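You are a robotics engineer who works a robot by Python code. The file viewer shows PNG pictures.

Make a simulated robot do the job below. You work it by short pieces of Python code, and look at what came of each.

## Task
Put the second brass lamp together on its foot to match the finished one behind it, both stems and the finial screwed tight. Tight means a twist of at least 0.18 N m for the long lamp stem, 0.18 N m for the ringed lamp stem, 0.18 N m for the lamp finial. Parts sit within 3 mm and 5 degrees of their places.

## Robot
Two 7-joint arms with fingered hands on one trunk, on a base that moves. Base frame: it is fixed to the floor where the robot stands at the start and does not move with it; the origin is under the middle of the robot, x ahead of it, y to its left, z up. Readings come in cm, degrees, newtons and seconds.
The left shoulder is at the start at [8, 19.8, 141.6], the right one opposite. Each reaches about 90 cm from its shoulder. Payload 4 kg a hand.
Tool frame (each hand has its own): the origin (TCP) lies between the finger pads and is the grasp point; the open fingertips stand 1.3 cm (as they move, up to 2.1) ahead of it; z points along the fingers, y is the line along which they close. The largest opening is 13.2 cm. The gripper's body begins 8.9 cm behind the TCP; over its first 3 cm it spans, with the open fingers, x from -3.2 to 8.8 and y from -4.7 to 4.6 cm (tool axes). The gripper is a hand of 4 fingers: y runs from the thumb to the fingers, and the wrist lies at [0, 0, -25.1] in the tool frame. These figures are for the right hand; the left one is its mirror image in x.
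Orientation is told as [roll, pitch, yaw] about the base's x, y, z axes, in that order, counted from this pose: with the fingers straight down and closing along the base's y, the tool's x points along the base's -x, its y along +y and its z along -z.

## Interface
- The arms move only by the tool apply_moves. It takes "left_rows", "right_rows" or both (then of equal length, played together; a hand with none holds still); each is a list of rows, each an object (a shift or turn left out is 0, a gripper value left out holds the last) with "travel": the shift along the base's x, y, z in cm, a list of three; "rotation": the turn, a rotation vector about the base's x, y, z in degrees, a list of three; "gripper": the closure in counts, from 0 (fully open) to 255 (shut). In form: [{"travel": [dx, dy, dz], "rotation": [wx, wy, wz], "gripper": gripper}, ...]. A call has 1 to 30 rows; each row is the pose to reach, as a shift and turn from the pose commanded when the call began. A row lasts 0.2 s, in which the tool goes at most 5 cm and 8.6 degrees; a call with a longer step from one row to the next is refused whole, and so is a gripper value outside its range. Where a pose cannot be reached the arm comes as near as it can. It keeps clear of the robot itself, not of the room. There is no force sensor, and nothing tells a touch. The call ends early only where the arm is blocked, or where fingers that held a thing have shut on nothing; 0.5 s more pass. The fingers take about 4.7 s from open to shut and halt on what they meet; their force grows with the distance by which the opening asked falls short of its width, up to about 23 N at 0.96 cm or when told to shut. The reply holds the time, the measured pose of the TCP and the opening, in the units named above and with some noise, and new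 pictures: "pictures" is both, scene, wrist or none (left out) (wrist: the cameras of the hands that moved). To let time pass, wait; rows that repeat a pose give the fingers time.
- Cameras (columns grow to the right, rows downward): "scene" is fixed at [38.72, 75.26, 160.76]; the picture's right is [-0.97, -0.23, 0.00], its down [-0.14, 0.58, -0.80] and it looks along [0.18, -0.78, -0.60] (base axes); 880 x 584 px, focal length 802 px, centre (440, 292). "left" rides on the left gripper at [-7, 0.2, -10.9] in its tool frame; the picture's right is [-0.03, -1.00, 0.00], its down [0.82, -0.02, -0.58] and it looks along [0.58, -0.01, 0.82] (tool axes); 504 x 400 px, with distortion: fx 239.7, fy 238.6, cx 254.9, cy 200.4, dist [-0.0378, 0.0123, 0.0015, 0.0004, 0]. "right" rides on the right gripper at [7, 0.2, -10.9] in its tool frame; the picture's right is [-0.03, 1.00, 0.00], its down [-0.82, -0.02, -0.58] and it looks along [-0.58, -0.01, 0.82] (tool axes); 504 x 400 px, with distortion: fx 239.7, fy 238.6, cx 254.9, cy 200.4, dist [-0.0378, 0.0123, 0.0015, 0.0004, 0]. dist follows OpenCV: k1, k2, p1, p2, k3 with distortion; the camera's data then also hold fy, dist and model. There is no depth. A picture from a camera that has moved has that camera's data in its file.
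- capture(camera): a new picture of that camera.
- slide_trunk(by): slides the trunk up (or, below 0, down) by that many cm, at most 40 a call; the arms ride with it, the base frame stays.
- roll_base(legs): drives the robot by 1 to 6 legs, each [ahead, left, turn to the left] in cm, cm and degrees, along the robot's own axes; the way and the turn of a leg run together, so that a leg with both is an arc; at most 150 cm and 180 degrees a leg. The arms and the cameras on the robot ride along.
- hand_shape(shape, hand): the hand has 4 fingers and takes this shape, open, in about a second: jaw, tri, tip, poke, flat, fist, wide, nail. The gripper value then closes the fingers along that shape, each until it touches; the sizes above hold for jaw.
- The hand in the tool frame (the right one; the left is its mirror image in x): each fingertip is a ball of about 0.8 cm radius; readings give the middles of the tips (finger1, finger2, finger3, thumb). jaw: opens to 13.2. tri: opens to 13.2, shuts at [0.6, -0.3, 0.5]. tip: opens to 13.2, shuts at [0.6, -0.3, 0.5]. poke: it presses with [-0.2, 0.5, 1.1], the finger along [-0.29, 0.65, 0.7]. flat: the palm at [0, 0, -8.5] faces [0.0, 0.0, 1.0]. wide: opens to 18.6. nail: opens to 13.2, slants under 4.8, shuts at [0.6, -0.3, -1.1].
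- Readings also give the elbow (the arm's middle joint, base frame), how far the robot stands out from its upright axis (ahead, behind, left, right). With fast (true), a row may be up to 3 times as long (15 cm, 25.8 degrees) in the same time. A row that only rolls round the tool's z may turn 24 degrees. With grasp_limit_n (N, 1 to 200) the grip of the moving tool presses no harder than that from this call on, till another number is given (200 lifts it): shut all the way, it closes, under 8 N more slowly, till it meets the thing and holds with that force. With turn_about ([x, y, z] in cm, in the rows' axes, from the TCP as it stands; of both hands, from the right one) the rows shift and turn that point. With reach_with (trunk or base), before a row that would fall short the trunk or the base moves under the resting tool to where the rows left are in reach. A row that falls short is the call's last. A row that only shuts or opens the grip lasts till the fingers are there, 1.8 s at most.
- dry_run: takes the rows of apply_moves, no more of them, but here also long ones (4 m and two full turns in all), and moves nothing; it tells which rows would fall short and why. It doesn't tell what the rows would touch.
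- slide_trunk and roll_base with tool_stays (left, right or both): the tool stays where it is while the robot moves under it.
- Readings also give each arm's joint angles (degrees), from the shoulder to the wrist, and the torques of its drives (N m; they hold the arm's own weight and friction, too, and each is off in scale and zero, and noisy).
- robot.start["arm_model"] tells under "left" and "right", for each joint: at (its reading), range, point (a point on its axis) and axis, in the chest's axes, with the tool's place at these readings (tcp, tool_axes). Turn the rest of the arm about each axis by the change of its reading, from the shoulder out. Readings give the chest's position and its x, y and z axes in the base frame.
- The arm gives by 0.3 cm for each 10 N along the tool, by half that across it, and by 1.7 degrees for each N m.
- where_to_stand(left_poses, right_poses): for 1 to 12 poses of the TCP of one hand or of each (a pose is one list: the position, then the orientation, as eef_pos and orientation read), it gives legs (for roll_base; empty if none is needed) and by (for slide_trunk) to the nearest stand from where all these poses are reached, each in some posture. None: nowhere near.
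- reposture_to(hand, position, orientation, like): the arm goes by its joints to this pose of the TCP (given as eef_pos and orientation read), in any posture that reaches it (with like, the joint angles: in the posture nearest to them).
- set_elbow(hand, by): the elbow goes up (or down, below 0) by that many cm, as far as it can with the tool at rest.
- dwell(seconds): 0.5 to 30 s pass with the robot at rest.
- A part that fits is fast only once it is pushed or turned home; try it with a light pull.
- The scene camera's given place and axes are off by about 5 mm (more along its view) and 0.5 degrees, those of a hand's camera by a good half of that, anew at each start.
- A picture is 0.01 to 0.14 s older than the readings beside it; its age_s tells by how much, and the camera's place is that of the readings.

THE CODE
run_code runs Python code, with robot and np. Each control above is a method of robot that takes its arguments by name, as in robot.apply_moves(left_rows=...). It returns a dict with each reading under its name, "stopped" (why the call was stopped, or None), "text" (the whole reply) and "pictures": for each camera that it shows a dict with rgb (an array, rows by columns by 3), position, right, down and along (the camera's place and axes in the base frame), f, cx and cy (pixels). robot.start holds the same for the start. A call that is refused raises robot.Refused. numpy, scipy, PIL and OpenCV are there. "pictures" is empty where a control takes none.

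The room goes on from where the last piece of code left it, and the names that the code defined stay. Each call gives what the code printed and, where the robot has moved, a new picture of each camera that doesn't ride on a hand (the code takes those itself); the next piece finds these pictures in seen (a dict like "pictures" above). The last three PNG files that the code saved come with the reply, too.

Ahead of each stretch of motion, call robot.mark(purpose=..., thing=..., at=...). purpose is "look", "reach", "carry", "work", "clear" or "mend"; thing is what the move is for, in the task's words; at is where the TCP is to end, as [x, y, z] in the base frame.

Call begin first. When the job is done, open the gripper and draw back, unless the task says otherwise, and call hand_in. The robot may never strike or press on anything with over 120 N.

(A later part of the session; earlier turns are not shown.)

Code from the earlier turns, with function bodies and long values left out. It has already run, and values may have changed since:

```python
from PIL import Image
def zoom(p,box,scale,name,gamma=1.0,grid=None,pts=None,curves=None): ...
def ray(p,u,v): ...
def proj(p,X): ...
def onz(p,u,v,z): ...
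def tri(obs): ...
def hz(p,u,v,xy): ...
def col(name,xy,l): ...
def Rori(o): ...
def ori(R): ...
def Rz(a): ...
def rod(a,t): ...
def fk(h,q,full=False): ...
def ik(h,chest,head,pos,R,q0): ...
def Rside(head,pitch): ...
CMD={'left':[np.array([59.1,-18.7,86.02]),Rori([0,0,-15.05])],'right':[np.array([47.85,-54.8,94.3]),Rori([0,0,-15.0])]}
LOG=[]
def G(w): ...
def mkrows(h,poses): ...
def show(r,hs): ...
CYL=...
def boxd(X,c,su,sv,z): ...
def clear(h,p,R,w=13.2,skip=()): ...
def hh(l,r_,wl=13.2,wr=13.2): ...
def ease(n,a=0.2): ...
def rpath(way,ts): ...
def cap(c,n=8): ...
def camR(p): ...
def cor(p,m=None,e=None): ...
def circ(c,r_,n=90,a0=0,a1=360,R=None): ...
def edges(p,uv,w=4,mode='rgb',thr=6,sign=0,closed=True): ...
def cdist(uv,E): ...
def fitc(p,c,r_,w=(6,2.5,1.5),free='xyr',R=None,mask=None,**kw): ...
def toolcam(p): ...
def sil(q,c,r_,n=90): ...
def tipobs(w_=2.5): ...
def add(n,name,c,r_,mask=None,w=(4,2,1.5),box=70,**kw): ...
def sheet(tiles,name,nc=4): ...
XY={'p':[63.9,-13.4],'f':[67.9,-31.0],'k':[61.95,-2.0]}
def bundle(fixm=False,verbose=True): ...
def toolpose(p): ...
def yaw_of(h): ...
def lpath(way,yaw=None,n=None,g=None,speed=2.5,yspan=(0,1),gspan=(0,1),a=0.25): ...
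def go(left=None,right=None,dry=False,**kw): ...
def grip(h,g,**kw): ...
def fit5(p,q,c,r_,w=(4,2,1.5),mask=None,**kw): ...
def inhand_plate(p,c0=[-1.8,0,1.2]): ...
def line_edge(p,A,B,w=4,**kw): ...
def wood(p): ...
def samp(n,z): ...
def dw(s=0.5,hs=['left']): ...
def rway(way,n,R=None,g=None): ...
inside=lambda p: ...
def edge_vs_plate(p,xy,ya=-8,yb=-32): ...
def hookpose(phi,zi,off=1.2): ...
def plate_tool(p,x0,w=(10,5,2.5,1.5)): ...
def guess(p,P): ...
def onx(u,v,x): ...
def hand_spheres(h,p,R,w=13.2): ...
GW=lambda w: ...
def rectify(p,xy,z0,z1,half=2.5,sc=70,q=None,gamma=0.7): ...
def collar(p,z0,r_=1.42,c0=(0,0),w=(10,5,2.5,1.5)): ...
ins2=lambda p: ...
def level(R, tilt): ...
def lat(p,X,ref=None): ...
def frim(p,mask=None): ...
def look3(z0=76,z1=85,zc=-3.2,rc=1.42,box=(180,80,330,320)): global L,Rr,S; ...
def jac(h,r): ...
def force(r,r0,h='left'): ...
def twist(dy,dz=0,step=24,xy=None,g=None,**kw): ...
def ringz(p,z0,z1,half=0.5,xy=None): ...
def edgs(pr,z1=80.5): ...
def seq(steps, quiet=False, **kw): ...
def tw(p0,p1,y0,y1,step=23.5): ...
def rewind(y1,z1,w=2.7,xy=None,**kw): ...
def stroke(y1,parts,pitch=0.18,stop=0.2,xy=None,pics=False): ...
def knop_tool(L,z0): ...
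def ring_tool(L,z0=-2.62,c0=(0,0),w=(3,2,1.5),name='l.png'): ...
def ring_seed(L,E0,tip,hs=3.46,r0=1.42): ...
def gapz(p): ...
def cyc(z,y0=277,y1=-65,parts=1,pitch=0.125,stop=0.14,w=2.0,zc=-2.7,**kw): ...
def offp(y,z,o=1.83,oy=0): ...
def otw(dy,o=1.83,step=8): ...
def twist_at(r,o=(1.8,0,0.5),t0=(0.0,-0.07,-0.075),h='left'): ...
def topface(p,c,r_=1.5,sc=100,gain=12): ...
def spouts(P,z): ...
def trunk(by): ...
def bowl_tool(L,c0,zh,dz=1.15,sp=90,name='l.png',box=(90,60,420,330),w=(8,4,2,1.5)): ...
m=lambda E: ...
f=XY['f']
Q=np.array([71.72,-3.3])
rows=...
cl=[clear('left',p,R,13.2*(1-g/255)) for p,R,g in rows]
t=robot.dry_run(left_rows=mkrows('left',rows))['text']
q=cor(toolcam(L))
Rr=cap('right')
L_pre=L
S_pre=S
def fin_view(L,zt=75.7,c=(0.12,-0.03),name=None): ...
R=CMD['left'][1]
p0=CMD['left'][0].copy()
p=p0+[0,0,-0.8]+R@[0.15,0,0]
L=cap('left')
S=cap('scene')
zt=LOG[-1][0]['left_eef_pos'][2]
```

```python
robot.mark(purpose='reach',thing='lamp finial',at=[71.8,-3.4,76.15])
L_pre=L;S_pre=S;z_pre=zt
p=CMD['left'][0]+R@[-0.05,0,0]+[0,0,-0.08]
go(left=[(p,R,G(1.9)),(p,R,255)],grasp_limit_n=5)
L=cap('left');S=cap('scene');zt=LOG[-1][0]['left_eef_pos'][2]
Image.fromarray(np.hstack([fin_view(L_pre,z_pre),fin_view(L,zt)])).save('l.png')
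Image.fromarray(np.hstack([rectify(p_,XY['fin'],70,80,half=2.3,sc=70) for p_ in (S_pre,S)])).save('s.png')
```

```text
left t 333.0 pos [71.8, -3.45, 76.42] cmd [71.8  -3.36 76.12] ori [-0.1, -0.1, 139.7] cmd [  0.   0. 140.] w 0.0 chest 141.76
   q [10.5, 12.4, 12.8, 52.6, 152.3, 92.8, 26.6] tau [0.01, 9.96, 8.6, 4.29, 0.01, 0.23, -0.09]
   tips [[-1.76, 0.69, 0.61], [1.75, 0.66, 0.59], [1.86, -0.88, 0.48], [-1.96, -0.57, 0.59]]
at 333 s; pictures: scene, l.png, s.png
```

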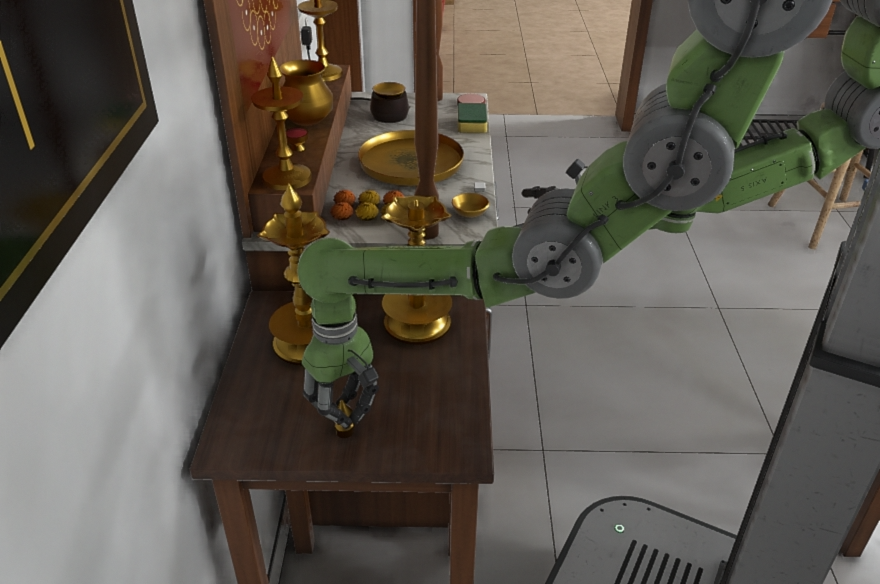

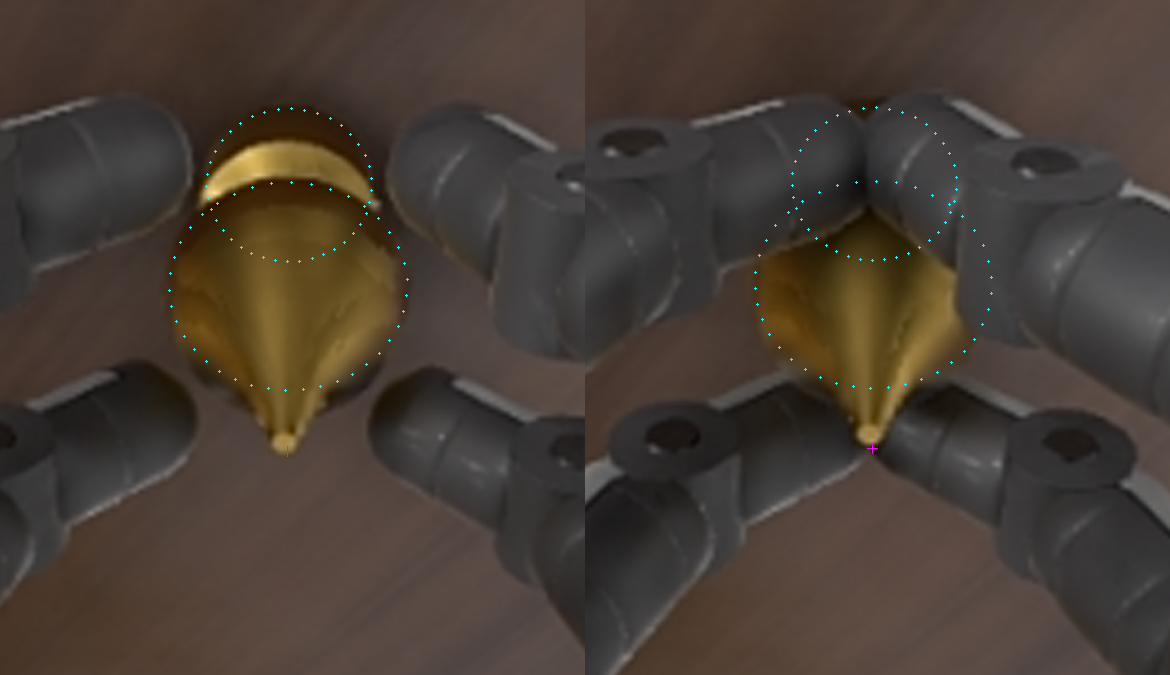

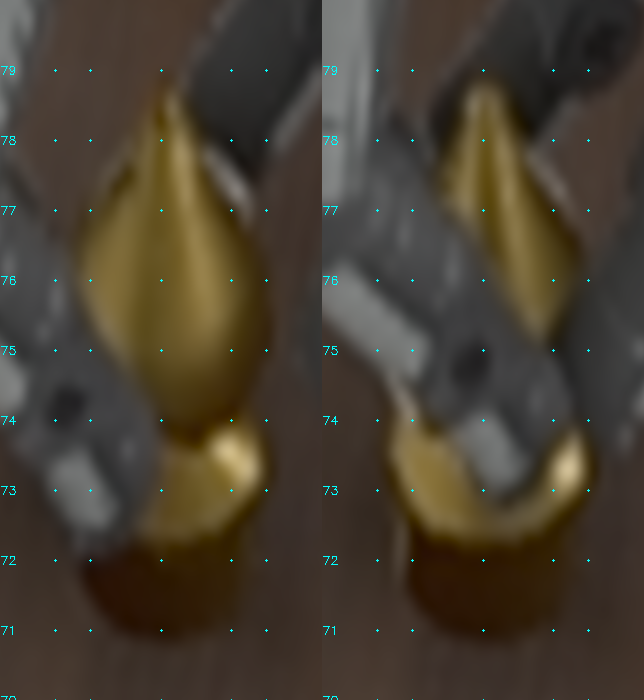

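```python
robot.mark(purpose='carry',thing='lamp finial',at=[67.75,-30.75,100.8])
L_pre=L;S_pre=S;z_pre=zt
p=CMD['left'][0].copy()
go(left=[(p+[0,0,z],R,None) for z in (0.3,0.65)])
L=cap('left');S=cap('scene')
Image.fromarray(np.hstack([fin_view(L_pre,z_pre),fin_view(L,z_pre)])).save('l.png')
Image.fromarray(np.hstack([rectify(p_,XY['fin'],70,80,half=2.3,sc=70) for p_ in (S_pre,S)])).save('s.png')
```

```text
left t 333.8 pos [71.68, -3.3, 76.79] cmd [71.8  -3.36 76.77] ori [0.0, -0.1, 139.8] cmd [  0.   0. 140.] w 0.0 chest 141.76
   q [10.6, 11.6, 13.5, 53.4, 151.7, 94.1, 26.0] tau [-0.62, 12.86, 11.23, 6.53, -0.09, -0.07, -0.05]
   tips [[-1.82, 0.81, 0.55], [1.79, 0.57, 0.53], [1.72, -0.68, 0.44], [-1.89, -0.52, 0.63]]
at 334 s; pictures: scene, l.png, s.png
```

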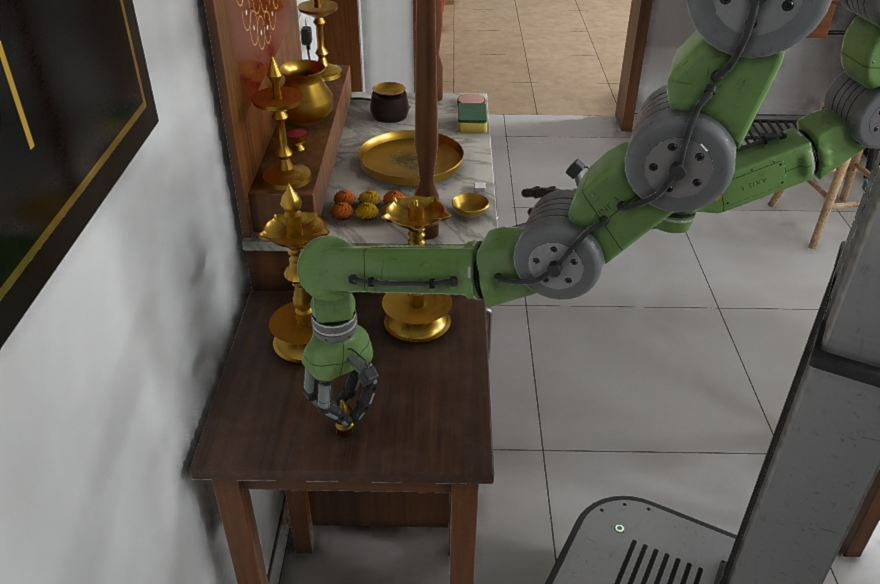

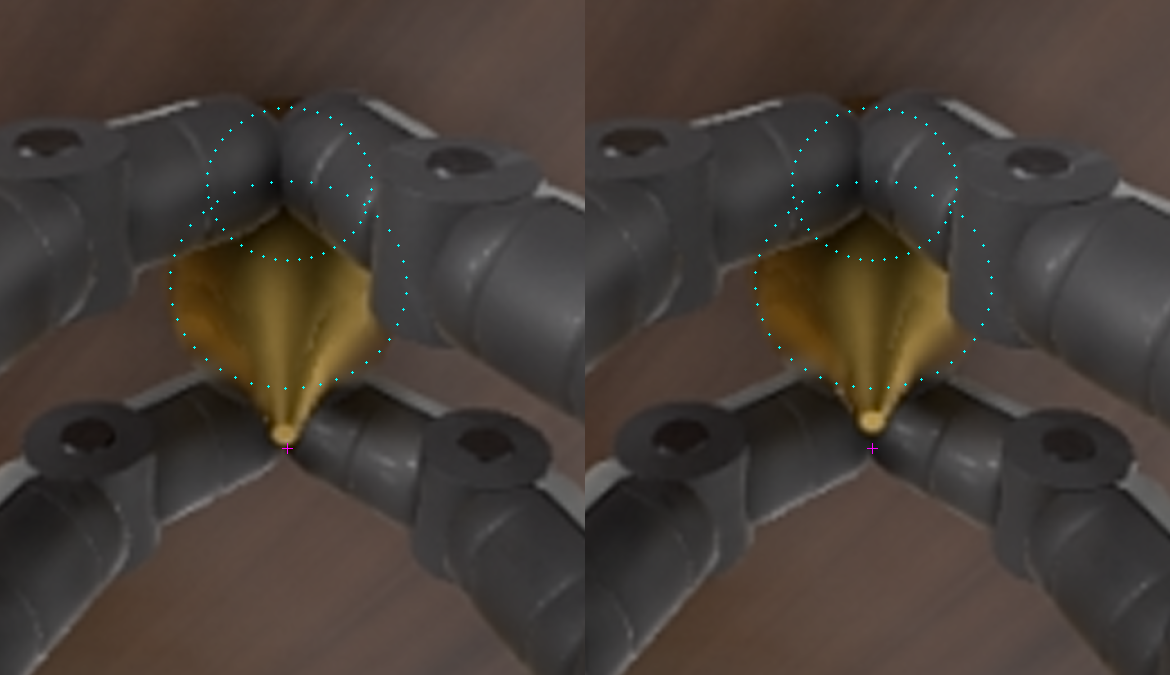

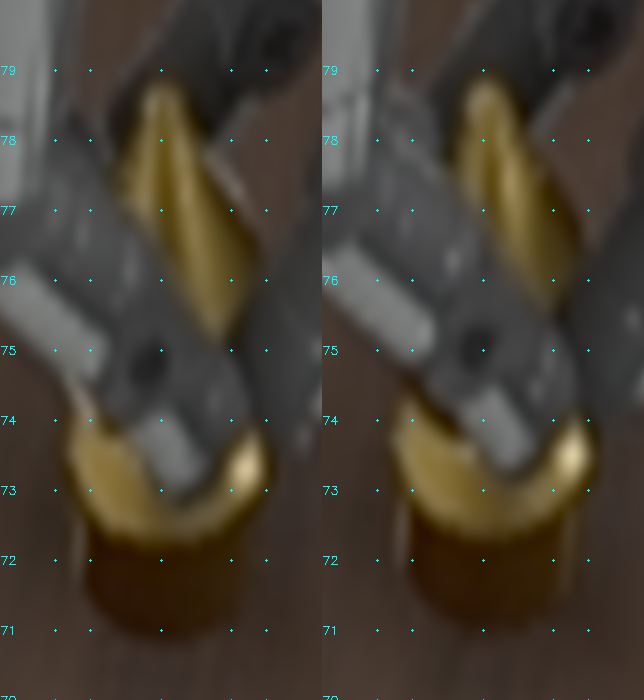

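```python
def fin_tip(L,guess,rad=5):
    g=L['rgb'][...,2].astype(float)*0+L['rgb'][...,0];u,v=guess
    from scipy.ndimage import gaussian_laplace
    b=-gaussian_laplace(g,2.0);u0,v0=int(round(u)),int(round(v));w=b[v0-rad:v0+rad+1,u0-rad:u0+rad+1];j,i=np.unravel_index(np.argmax(w),w.shape);u1,v1=u0-rad+i,v0-rad+j
    du=(b[v1,u1+1]-b[v1,u1-1])/(2*(2*b[v1,u1]-b[v1,u1+1]-b[v1,u1-1]));dv=(b[v1+1,u1]-b[v1-1,u1])/(2*(2*b[v1,u1]-b[v1+1,u1]-b[v1-1,u1]))
    return np.array([u1+du,v1+dv])
print(fin_tip(L_pre,(253,206)),fin_tip(L,(253.7,203.5)))
L1_=L;S1_=S
dw(2.0)
L=cap('left');S=cap('scene');print(fin_tip(L,(253.7,202.5)))
Image.fromarray(np.hstack([fin_view(L1_,z_pre),fin_view(L,z_pre)])).save('l.png')
Image.fromarray(np.hstack([rectify(p_,XY['fin'],70,80,half=2.3,sc=70) for p_ in (S_pre,S1_,S)])).save('s.png')
```

```text
[253.2  206.31] [253.76 203.44]
left t 335.8 pos [71.73, -3.32, 76.81] cmd [71.8  -3.36 76.77] ori [-0.1, -0.1, 139.7] cmd [  0.   0. 140.] w 0.0 chest 141.76
   q [10.6, 11.7, 13.5, 53.4, 151.8, 94.0, 26.0] tau [-0.06, 12.56, 11.02, 6.51, -0.1, -0.01, -0.09]
   tips [[-1.82, 0.81, 0.55], [1.79, 0.57, 0.53], [1.72, -0.68, 0.44], [-1.89, -0.52, 0.63]]
[253.7  203.36]
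at 336 s; pictures: scene, l.png, s.png
```

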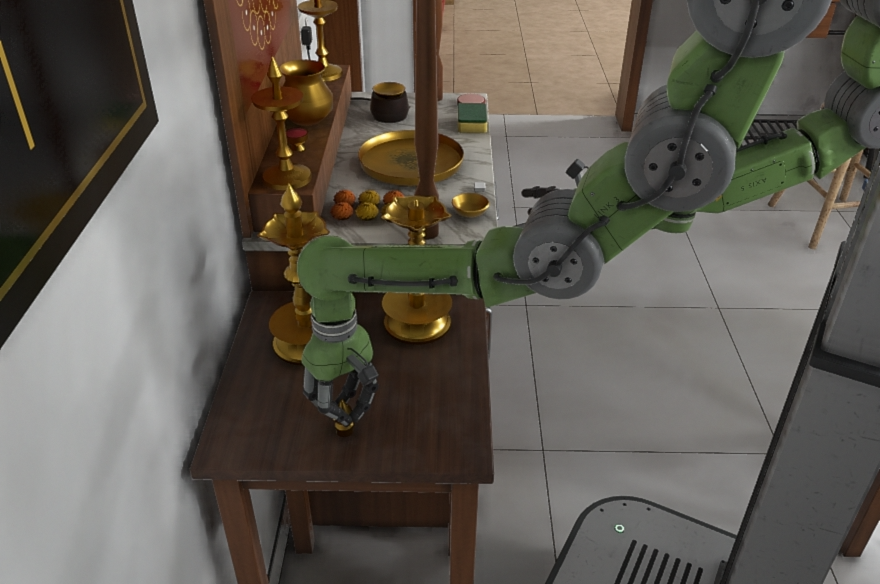

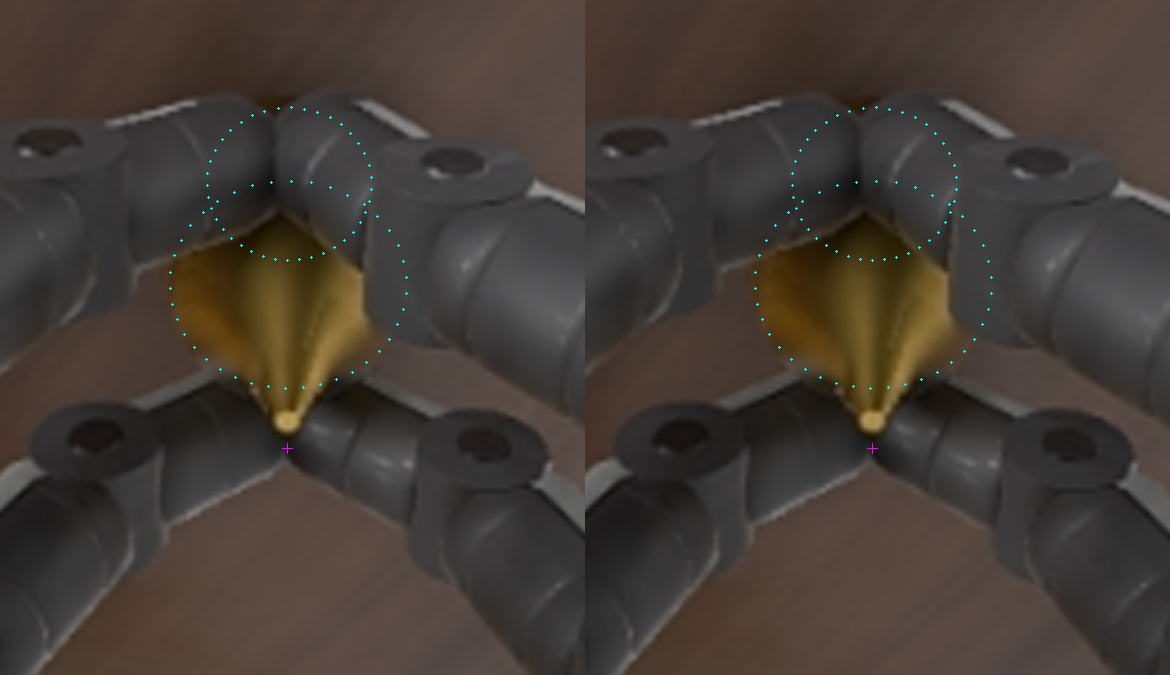

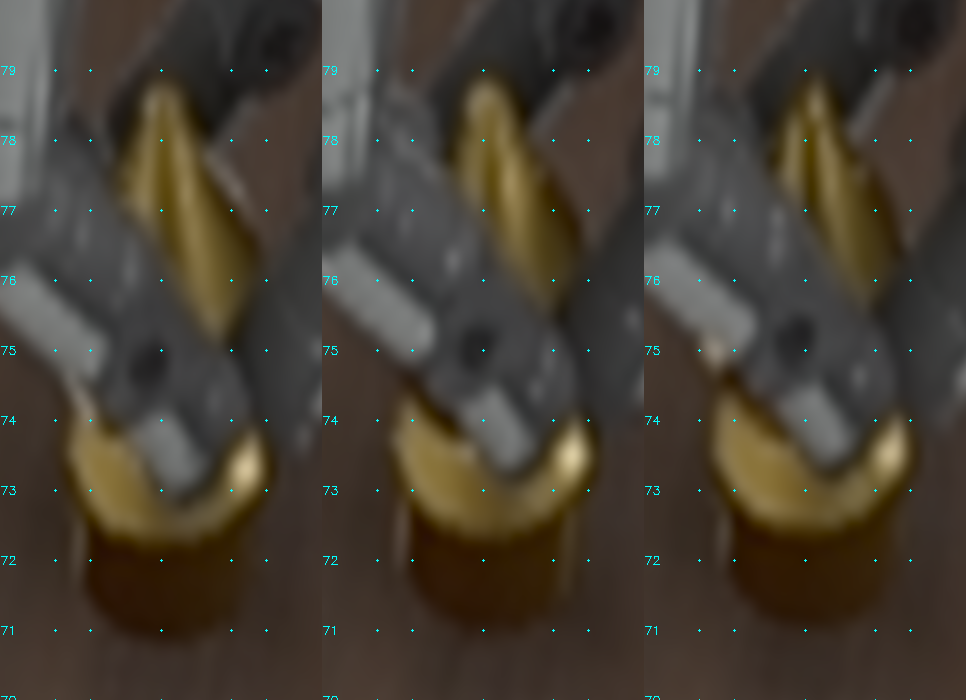

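```python
t0=fin_tip(L,(253.7,203.4))
p=CMD['left'][0].copy()
go(left=[(p+[0,0,z],R,None) for z in (1.0,1.6)],quiet=True)
L=cap('left',4);t1=fin_tip(L,t0);print(t0,t1);assert np.abs(t1-t0).max()<0.5
CYL.pop('fin');p0=CMD['left'][0];F=np.array([67.83,-30.8])
rows=lpath([p0+[-0.2,-0.3,3],[70.3,-6.5,89],[68.3,-15,99.5],[67.8,-24,102.9],[F[0],F[1]+1.5,103.1],[*F,102.6],[*F,101.85]],yaw=268,n=24)
cl=[clear('left',p,R,0.1) for p,R,g in rows];print(cl)
t=robot.dry_run(left_rows=mkrows('left',rows))['text'];print(t)
r=LOG[-1][0];print(ik('left',np.array(r['chest position']),-15,[*F,103.1],Rori([0,0,268]),np.array([-23.5,20.9,22.1,70,119.7,148.1,148.1])))
```

```text
[253.7  203.36] [253.8  203.25]
[('table', np.float64(5.5)), ('table', np.float64(6.4)), ('table', np.float64(7.6)), ('table', np.float64(9.1)), ('ref2', np.float64(10.1)), ('ref2', np.float64(10.1)), ('ref2', np.float64(10.4)), ('ref2', np.float64(9.8)), ('ref2', np.float64(9.2)), ('ref2', np.float64(8.8)), ('ref2', np.float64(8.9)), ('ref2', np.float64(9.0)), ('ref2', np.float64(8.9)), ('bowl', np.float64(8.5)), ('bowl', np.float64(7.9)), ('bowl', np.float64(7.1)), ('bowl', np.float64(6.7)), ('lstud', np.float64(6.6)), ('lstud', np.float64(5.5)), ('lstud', np.float64(4.9)), ('pillar', np.float64(3.8)), ('pillar', np.float64(2.3)), ('pillar', np.float64(1.8)), ('pillar', np.float64(1.8))]
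every row is in reach
left fingertips at the last pose, as now bent (base frame): [[68.4, -32.6, 101.5], [68.4, -29.0, 101.5], [67.1, -28.9, 101.5], [67.2, -32.6, 101.3]]
(array([-23.24,  19.47,  30.46,  66.36, 111.47, 157.75, 147.71]), np.float64(0.00011502973200286745))
at 337 s; pictures: scene
```

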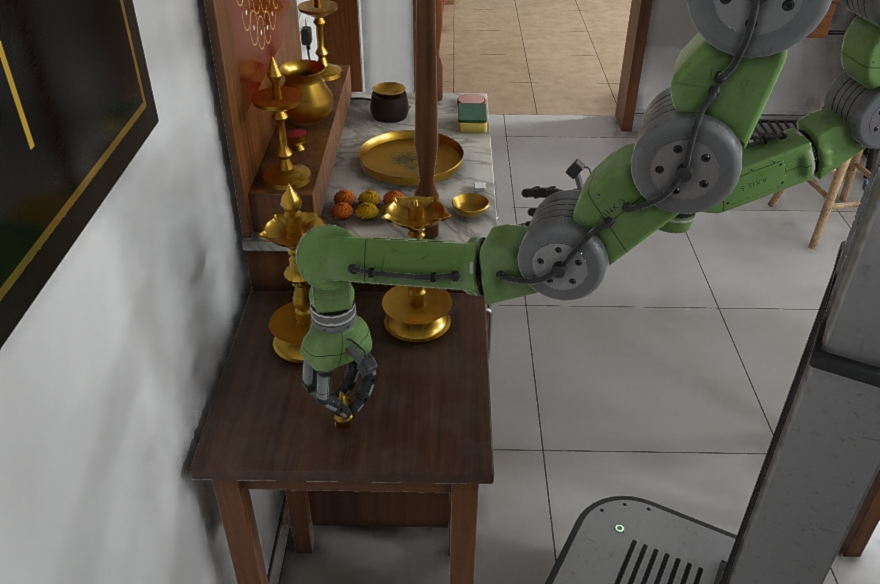

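```python
rr=rway([CMD['right'][0]+[0,0,4.0]],len(rows))
print(min(hh(l,r_,0.1) for l,r_ in zip(rows,rr)),clear('right',rr[-1][0],rr[-1][1]))
go(left=rows,right=rr)
look3(z0=94,z1=104.5,zc=None,box=(170,20,340,240));print(t1,fin_tip(L,t1))
```

```text
10.5 ('bowl', np.float64(7.4))
left t 343.2 pos [67.64, -30.55, 102.04] cmd [ 67.83 -30.8  101.85] ori [0.1, 0.1, -92.3] cmd [  0.   0. -92.] w 0.0 chest 142.03
   q [-23.3, 15.2, 36.9, 61.3, 118.6, 149.3, 154.8] tau [0.12, 14.97, 13.44, 6.78, -0.04, 0.06, -0.15]
   tips [[-1.86, 0.78, 0.5], [1.79, 0.57, 0.53], [1.72, -0.68, 0.44], [-1.89, -0.52, 0.63]]
right t 343.2 pos [52.39, -38.15, 94.85] cmd [ 52.5 -38.   94.7] ori [-0.3, 68.3, 169.7] cmd [  0.  68. 170.] w 13.16 chest 142.03
   q [-37.3, -53.0, 28.5, 100.2, 98.7, 36.7, -17.2] tau [1.13, -3.33, 4.58, 8.0, -0.61, -0.27, -0.26]
   tips [[1.85, 7.38, 0.6], [-1.84, 7.42, 0.44], [-1.81, -7.33, 0.45], [1.77, -7.43, 0.49]]
[253.8  203.25] [254.22 203.06]
at 343 s; pictures: scene, s.png
```

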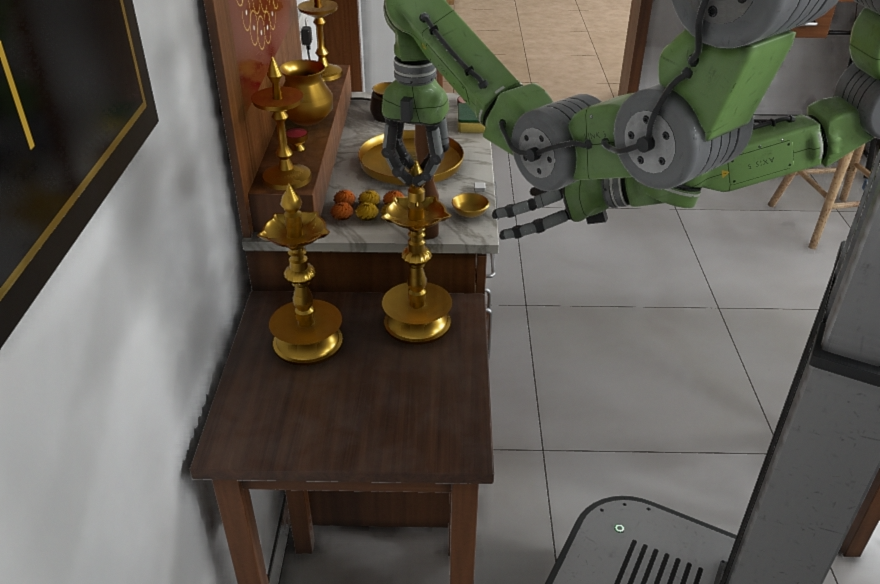

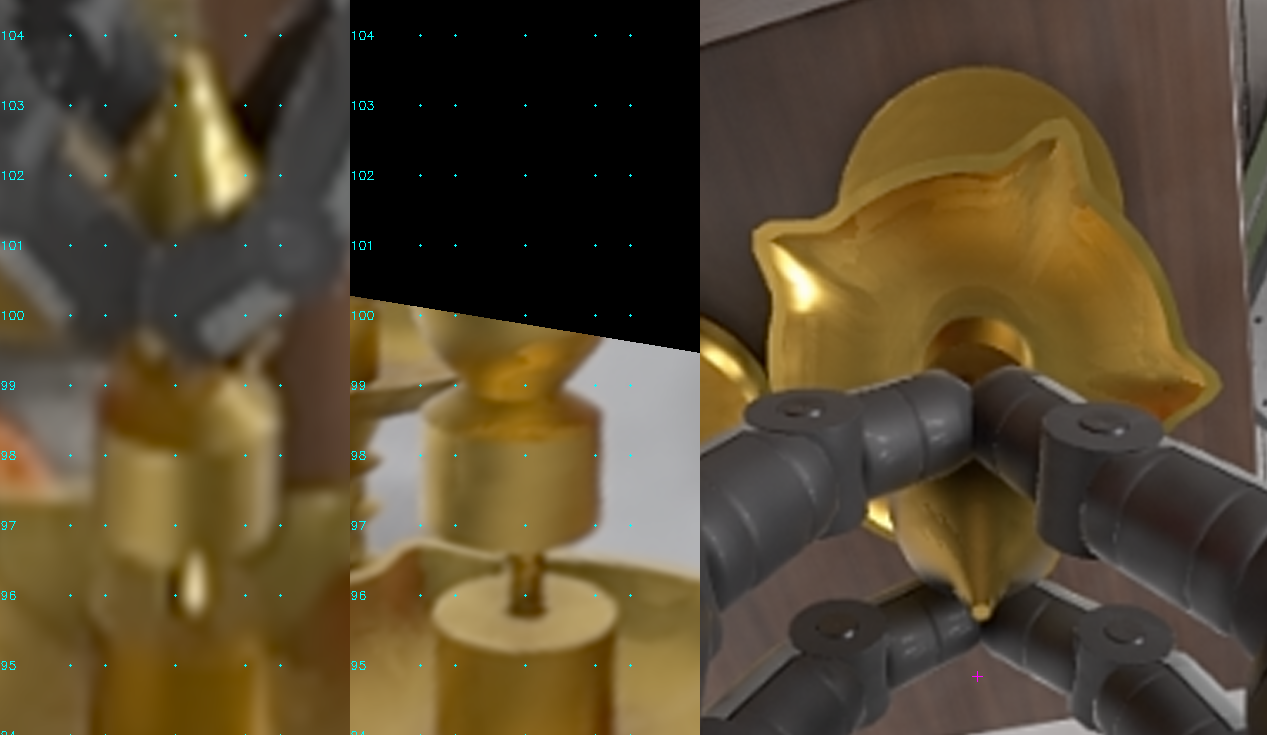

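```python
r_free=LOG[-1][0];F=F+[0.1,-0.16];print(F)
seq([(np.r_[F,101.8],273,None),(np.r_[F,101.55],278,None),(np.r_[F,101.25],278,None),(np.r_[F,100.97],278,None)])
print('F',force(LOG[-1][0],r_free),twist_at(LOG[-1][0],(0,0,0)))
look3(z0=94,z1=104.5,zc=None,box=(170,20,340,240));print(t1,fin_tip(L,t1))
```

```text
[ 67.93 -30.96]
left t 344.5 pos [67.77, -30.8, 101.18] cmd [ 67.93 -30.96 100.97] ori [-0.1, 0.2, -82.1] cmd [  0.   0. -82.] w 0.0 chest 142.03
   q [-23.4, 17.3, 32.4, 63.0, 119.3, 148.5, 165.6] tau [-0.48, 14.9, 12.76, 6.76, 0.04, -0.07, 0.0]
   tips [[-1.86, 0.78, 0.5], [1.79, 0.57, 0.53], [1.72, -0.68, 0.44], [-1.89, -0.52, 0.63]]
F [-1.96  2.92  2.93] [ 0.51 -0.78  0.08]
[253.8  203.25] [253.98 203.16]
at 344 s; pictures: scene, s.png
```

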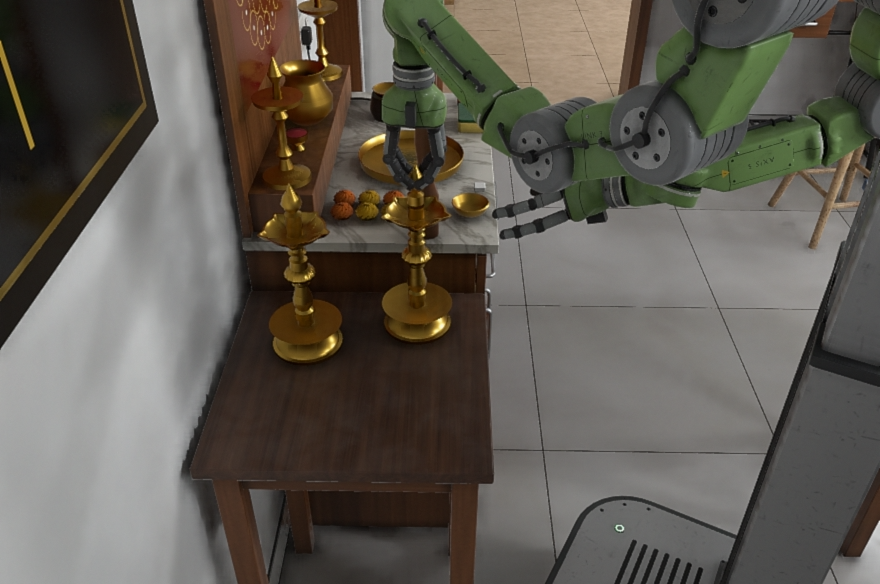

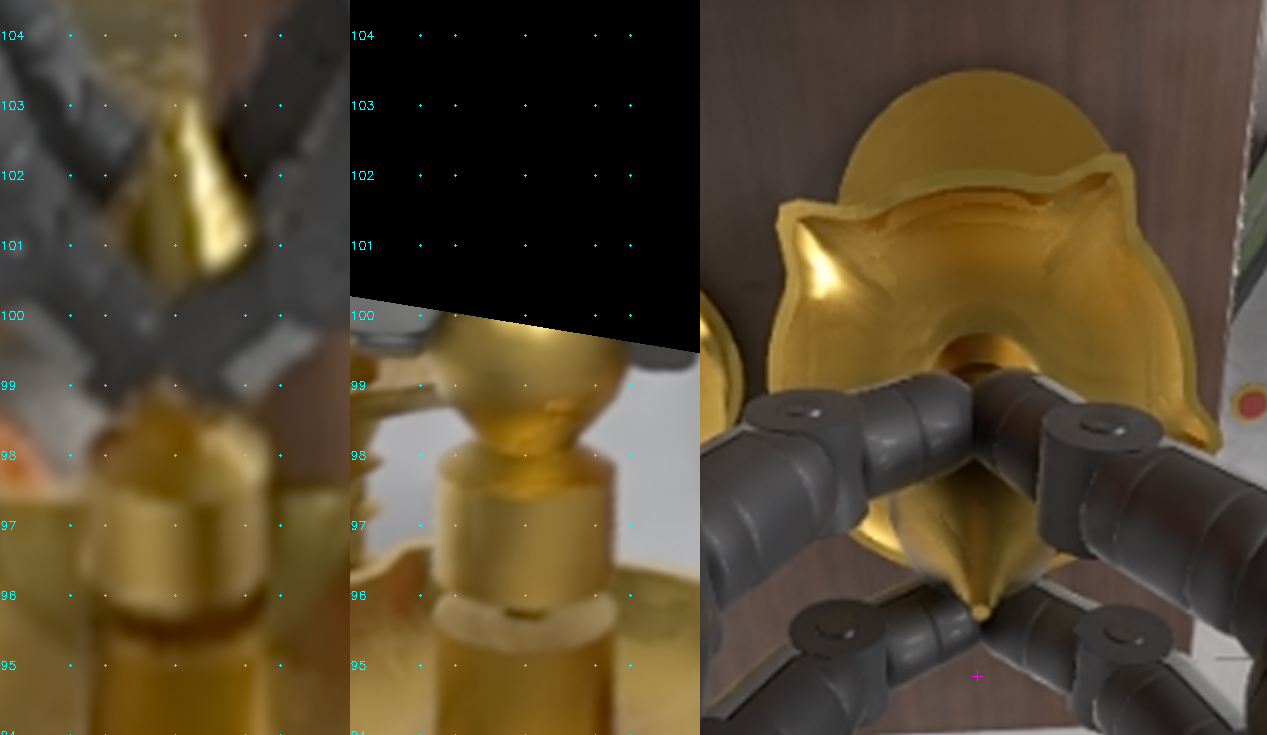

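```python
robot.mark(purpose='work',thing='lamp finial',at=[67.83,-30.86,100.0])
F=np.array([67.84,-30.87]);p=CMD['left'][0].copy();RS=[Rr]
seq(tw(p,np.r_[F,100.7],278,231)+tw(np.r_[F,100.7],np.r_[F,100.64],231,113.5))
print('F',force(LOG[-1][0],r_free),twist_at(LOG[-1][0],(0,0,0)))
look3(z0=94,z1=104.5,zc=None,box=(170,20,340,240));print(t1,fin_tip(L,t1));RS.append(Rr)
def fgap(p):
    from scipy.ndimage import gaussian_filter1d as gf
    im=rectify(p,XY['f'],94.6,98.2,half=1.0,sc=100,gamma=1).astype(float)
    pr=(im[:,35:60].sum(2).mean(1)+im[:,140:165].sum(2).mean(1))/4
    return edgs(pr,98.2)
for p_ in RS: print(fgap(p_))
```

```text
left t 346.5 pos [67.83, -30.77, 100.93] cmd [ 67.84 -30.87 100.64] ori [0.2, 0.1, 112.7] cmd [  0.    0.  113.5] w 0.0 chest 142.32
   q [-23.2, 8.1, 58.0, 38.2, 132.1, 131.6, 13.0] tau [-1.02, 11.84, 11.94, 5.14, 0.21, 0.26, -0.15]
   tips [[-1.86, 0.78, 0.5], [1.81, 0.5, 0.5], [1.72, -0.68, 0.44], [-1.86, -0.45, 0.59]]
F [ 3.56 -0.56  2.76] [-1.78  0.41 -0.07]
[253.8  203.25] [250.06 199.21]
[(98.15, -0.6), (97.57, 0.9), (95.86, 1.9), (95.62, -0.6), (95.26, -1.9)]
[(97.21, 0.9), (95.6, -2.2), (95.23, 1.0)]
at 346 s; pictures: scene, s.png
```

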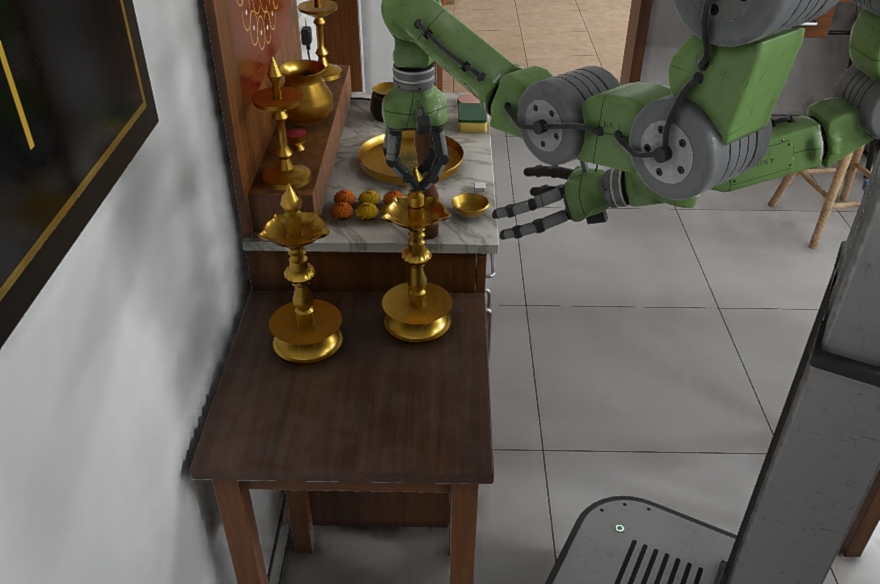

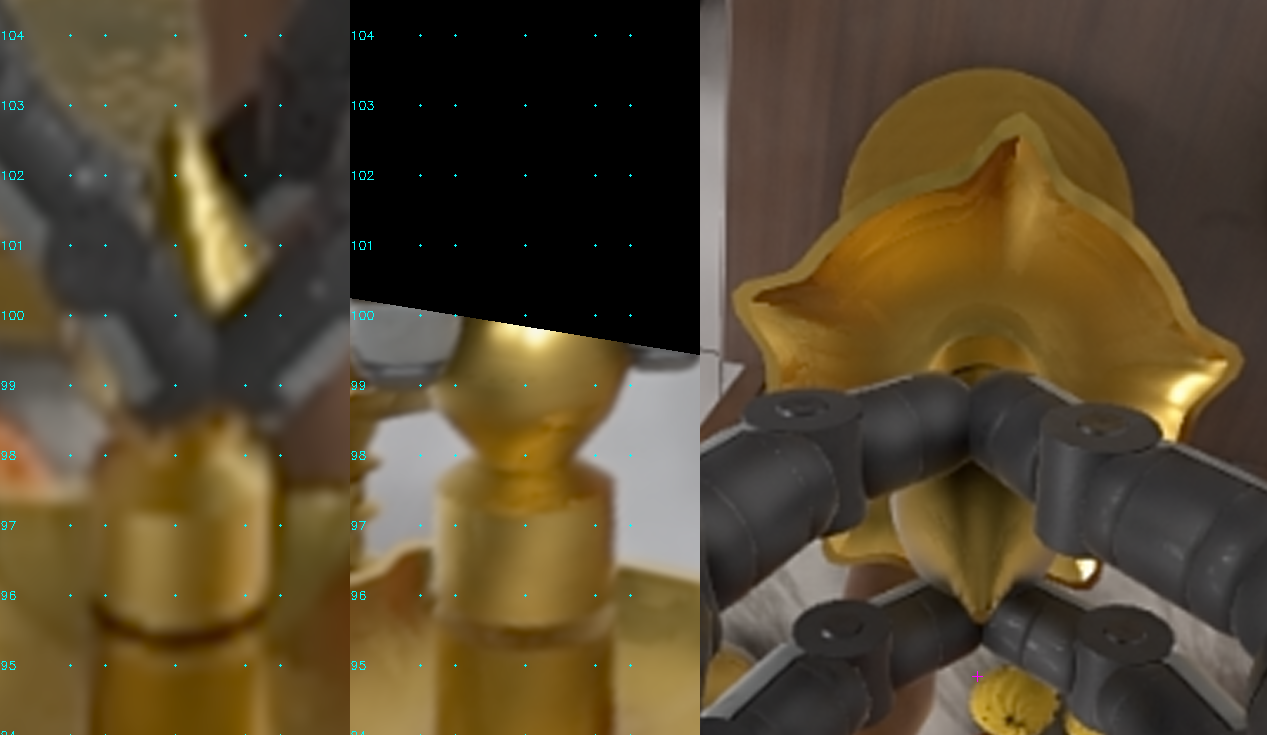

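```python
stroke(-63,1,pitch=0.2)
print(twist_at(LOG[-1][0],(0,0,0)))
look3(z0=94,z1=104.5,zc=None,box=(170,20,340,240));RS.append(Rr);print(fgap(Rr),frim(S))
```

```text
-63 348.5 [67.85, -30.74, 100.85] cmd z 100.54 lag -0.7 tau7 -0.12 q7 -155.5 F [2.5 0.2 3.8] w 0.0
[-1.57 -1.69 -0.04]
[(97.93, -0.5), (97.33, 0.6), (95.63, -3.2), (95.32, 1.6)] [ 67.78 -30.68  72.75]
at 348 s; pictures: scene, s.png
```

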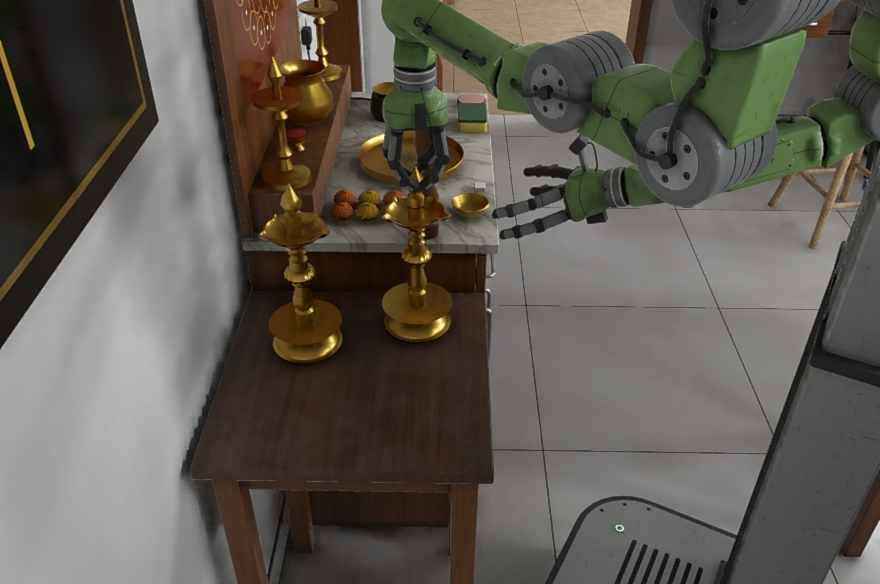

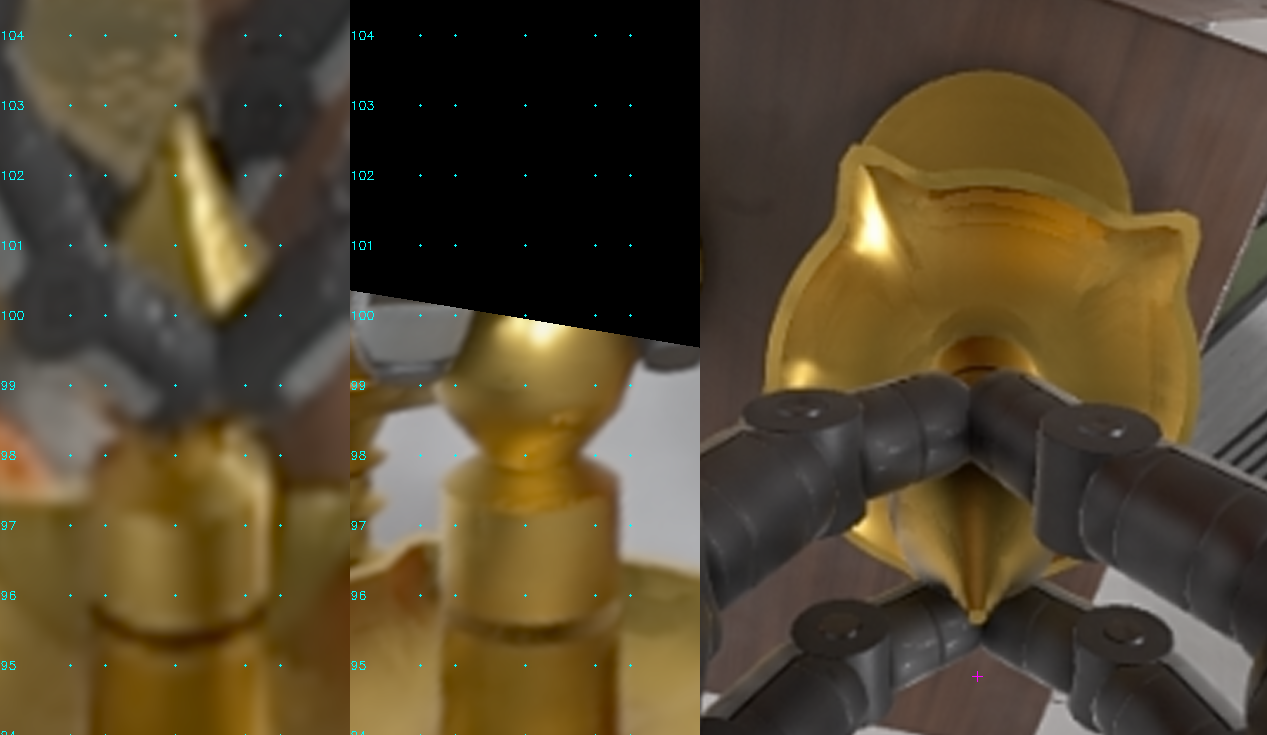

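```python
print(LOG[-1][0]['left_elbow'])
for z,n in ((100.1,1),(100.0,2)):
    s=cyc(z,y0=275,y1=-66,parts=n,pitch=0.1,w=2.4,grasp_limit_n=10)
    look3(z0=94,z1=104.5,zc=None,box=(170,20,340,240));RS.append(Rr);print(fgap(Rr),frim(S),twist_at(LOG[-1][0],(0,0,0)))
    if s: break
Image.fromarray(np.hstack([rectify(p_,XY['f'],94,98.6,half=1.7,sc=80) for p_ in RS])).save('r.png')
```

```text
[43.22, -11.93, 126.16]
regrip [67.77, -30.75, 100.16] q7 160.4 tau7 -0.08 [[-1.8, 1.13, 0.52], [1.74, 0.9, 0.58], [1.71, -0.93, 0.39], [-1.97, -0.8, 0.47]]
-66 358.1 [67.78, -30.87, 100.13] cmd z 100.01 lag -0.6 tau7 -0.06 q7 -158.8 F [ 2.8 -0.2 -4.2] w 0.27
   tips [[-1.82, 0.97, 0.45], [1.74, 0.9, 0.58], [1.75, -0.98, 0.4], [-2.01, -0.72, 0.49]]
[(97.81, -0.9), (97.12, 1.4), (95.52, -3.5), (95.32, 2.9)] [ 67.78 -30.68  72.75] [-1.5  -0.76  0.02]
regrip [67.81, -30.92, 99.94] q7 161.9 tau7 -0.08 [[-1.79, 0.82, 0.39], [1.73, 1.12, 0.45], [1.79, -1.18, 0.38], [-1.93, -0.94, 0.37]]
104 366.5 [67.67, -30.76, 99.96] cmd z 99.95 lag -0.5 tau7 -0.14 q7 1.4 F [-0.4 -0.5 -5.2] w 0.78
-66 368.6 [67.89, -30.77, 99.87] cmd z 99.91 lag -0.5 tau7 -0.11 q7 -157.9 F [ 3.2  2.7 -2.1] w 0.68
   tips [[-1.79, 0.82, 0.39], [1.8, 0.97, 0.34], [1.78, -1.09, 0.42], [-1.91, -0.75, 0.39]]
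[(97.15, 1.4), (96.99, -0.6), (95.44, -2.9), (95.28, 2.6)] [ 67.78 -30.68  72.75] [-2.9  -1.35 -0.03]
at 369 s; pictures: scene, s.png, r.png
```

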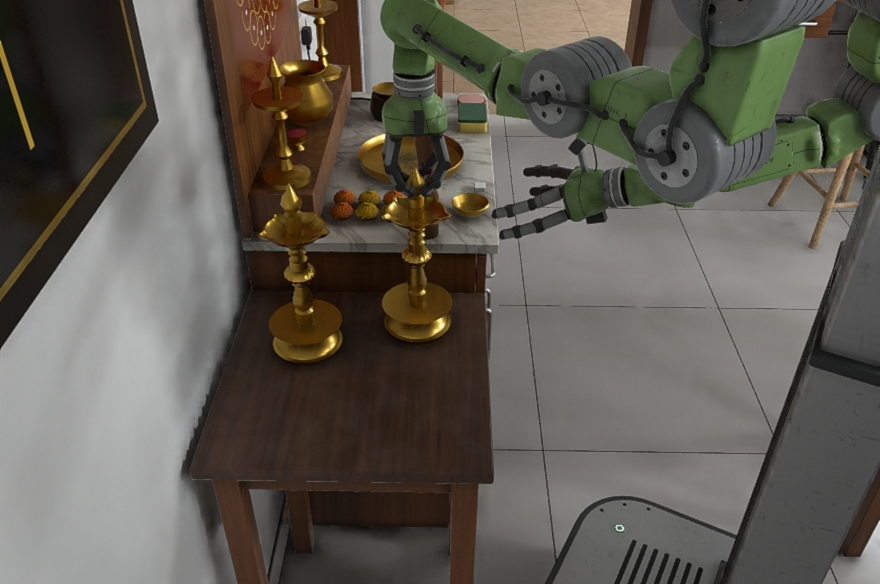

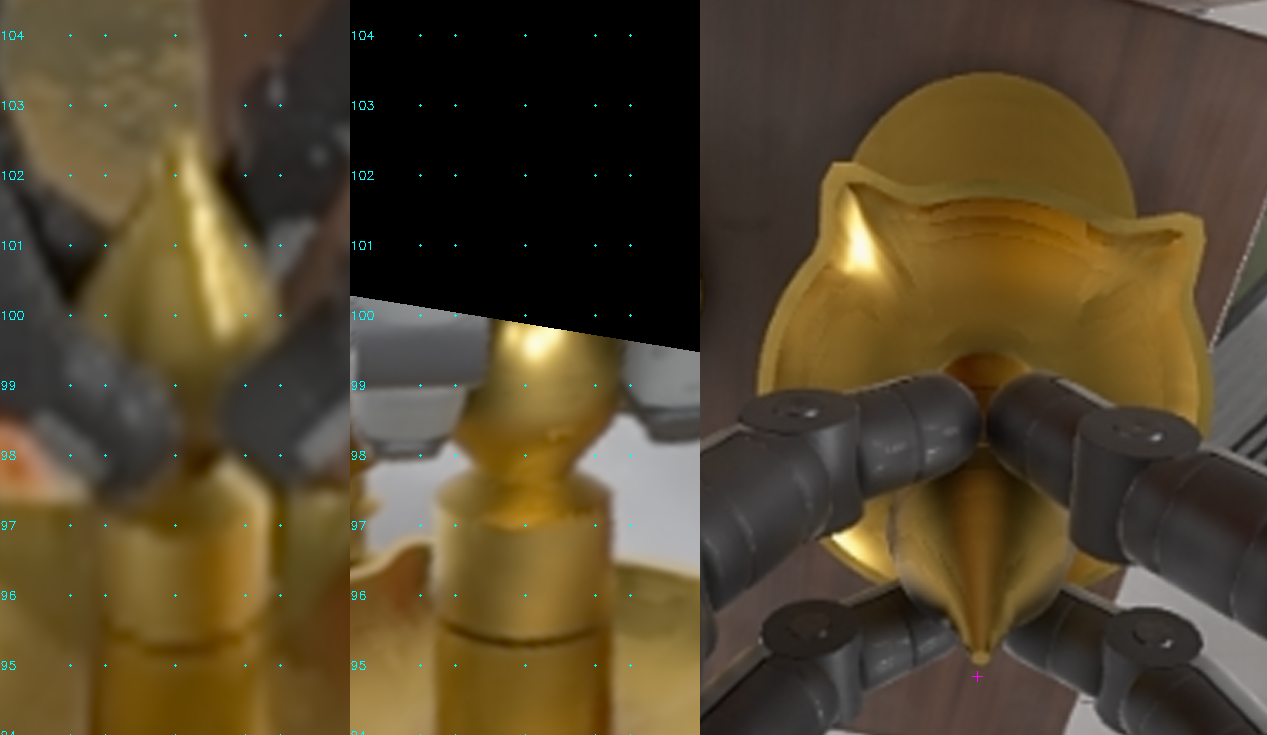

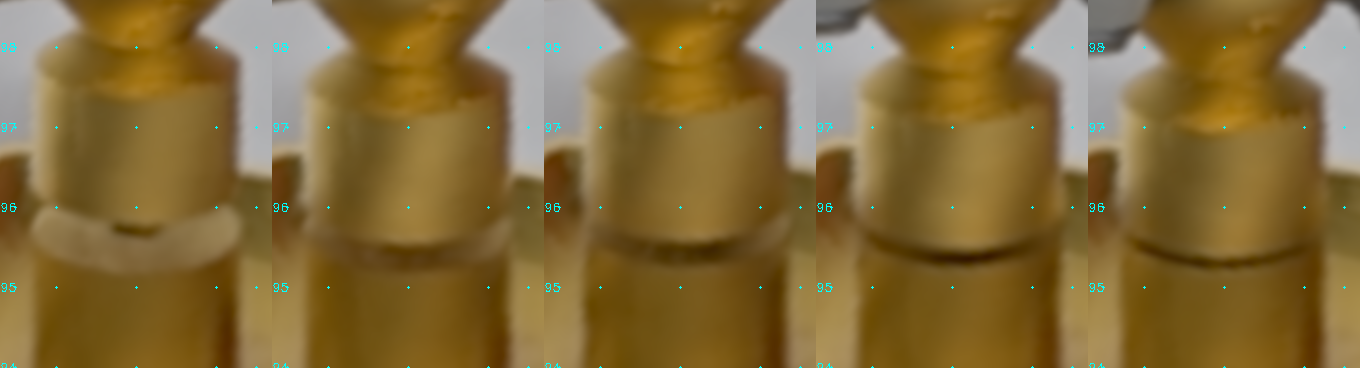

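```python
r=rewind(275,99.95,w=2.4,quiet=True,grasp_limit_n=15)
print('regrip',r['left_eef_pos'],'tau7',r['left_joint torques'][6],r['left_fingertips'])
PR=[cap('right')];PL=[cap('left')];S_a=S
stroke(181,1,pitch=0.1,stop=0.13,pics=True) or stroke(-54,5,pitch=0.1,stop=0.13,pics=True)
print(LOG[-1][0]['left_fingertips'],twist_at(LOG[-1][0],(0,0,0)))
look3(z0=94,z1=104.5,zc=None,box=(170,20,340,240));print(frim(S))
Image.fromarray(np.hstack([rectify(p_,XY['f'],94,98.6,half=1.7,sc=65) for p_ in PR])).save('r.png')
```

```text
regrip [67.87, -30.65, 100.04] tau7 -0.13 [[-1.85, 1.02, 0.43], [1.78, 0.7, 0.36], [1.87, -0.68, 0.3], [-1.98, -1.05, 0.39]]
181 375.8 [67.87, -30.96, 100.16] cmd z 99.92 lag -0.1 tau7 -0.12 q7 73.0 F [ 0.8 -0.6  7.1] w 0.55
134 376.5 [67.68, -30.89, 100.21] cmd z 99.91 lag -0.3 tau7 -0.16 q7 28.3 F [-4.  4. 10.] w 0.55
87 377.4 [67.58, -30.84, 100.16] cmd z 99.9 lag -0.4 tau7 -0.12 q7 -16.5 F [-2.7  0.6  6.4] w 0.57
40 378.2 [67.72, -30.73, 100.1] cmd z 99.88 lag -0.2 tau7 -0.15 q7 -60.6 F [-1.9  1.3  4.5] w 0.57
-7 378.9 [67.75, -30.72, 100.2] cmd z 99.87 lag -0.2 tau7 -0.12 q7 -104.9 F [0.3 1.5 4.1] w 0.56
-54 380.0 [67.89, -30.68, 100.17] cmd z 99.86 lag -0.2 tau7 -0.08 q7 -148.4 F [3.8 1.1 4.8] w 0.56
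[[-1.74, 0.69, 0.2], [1.8, 0.52, 0.39], [1.75, -0.55, 0.29], [-1.92, -0.48, 0.25]] [-1.62 -1.9  -0.  ]
[ 67.78 -30.69  72.75]
at 380 s; pictures: scene, s.png, r.png
```

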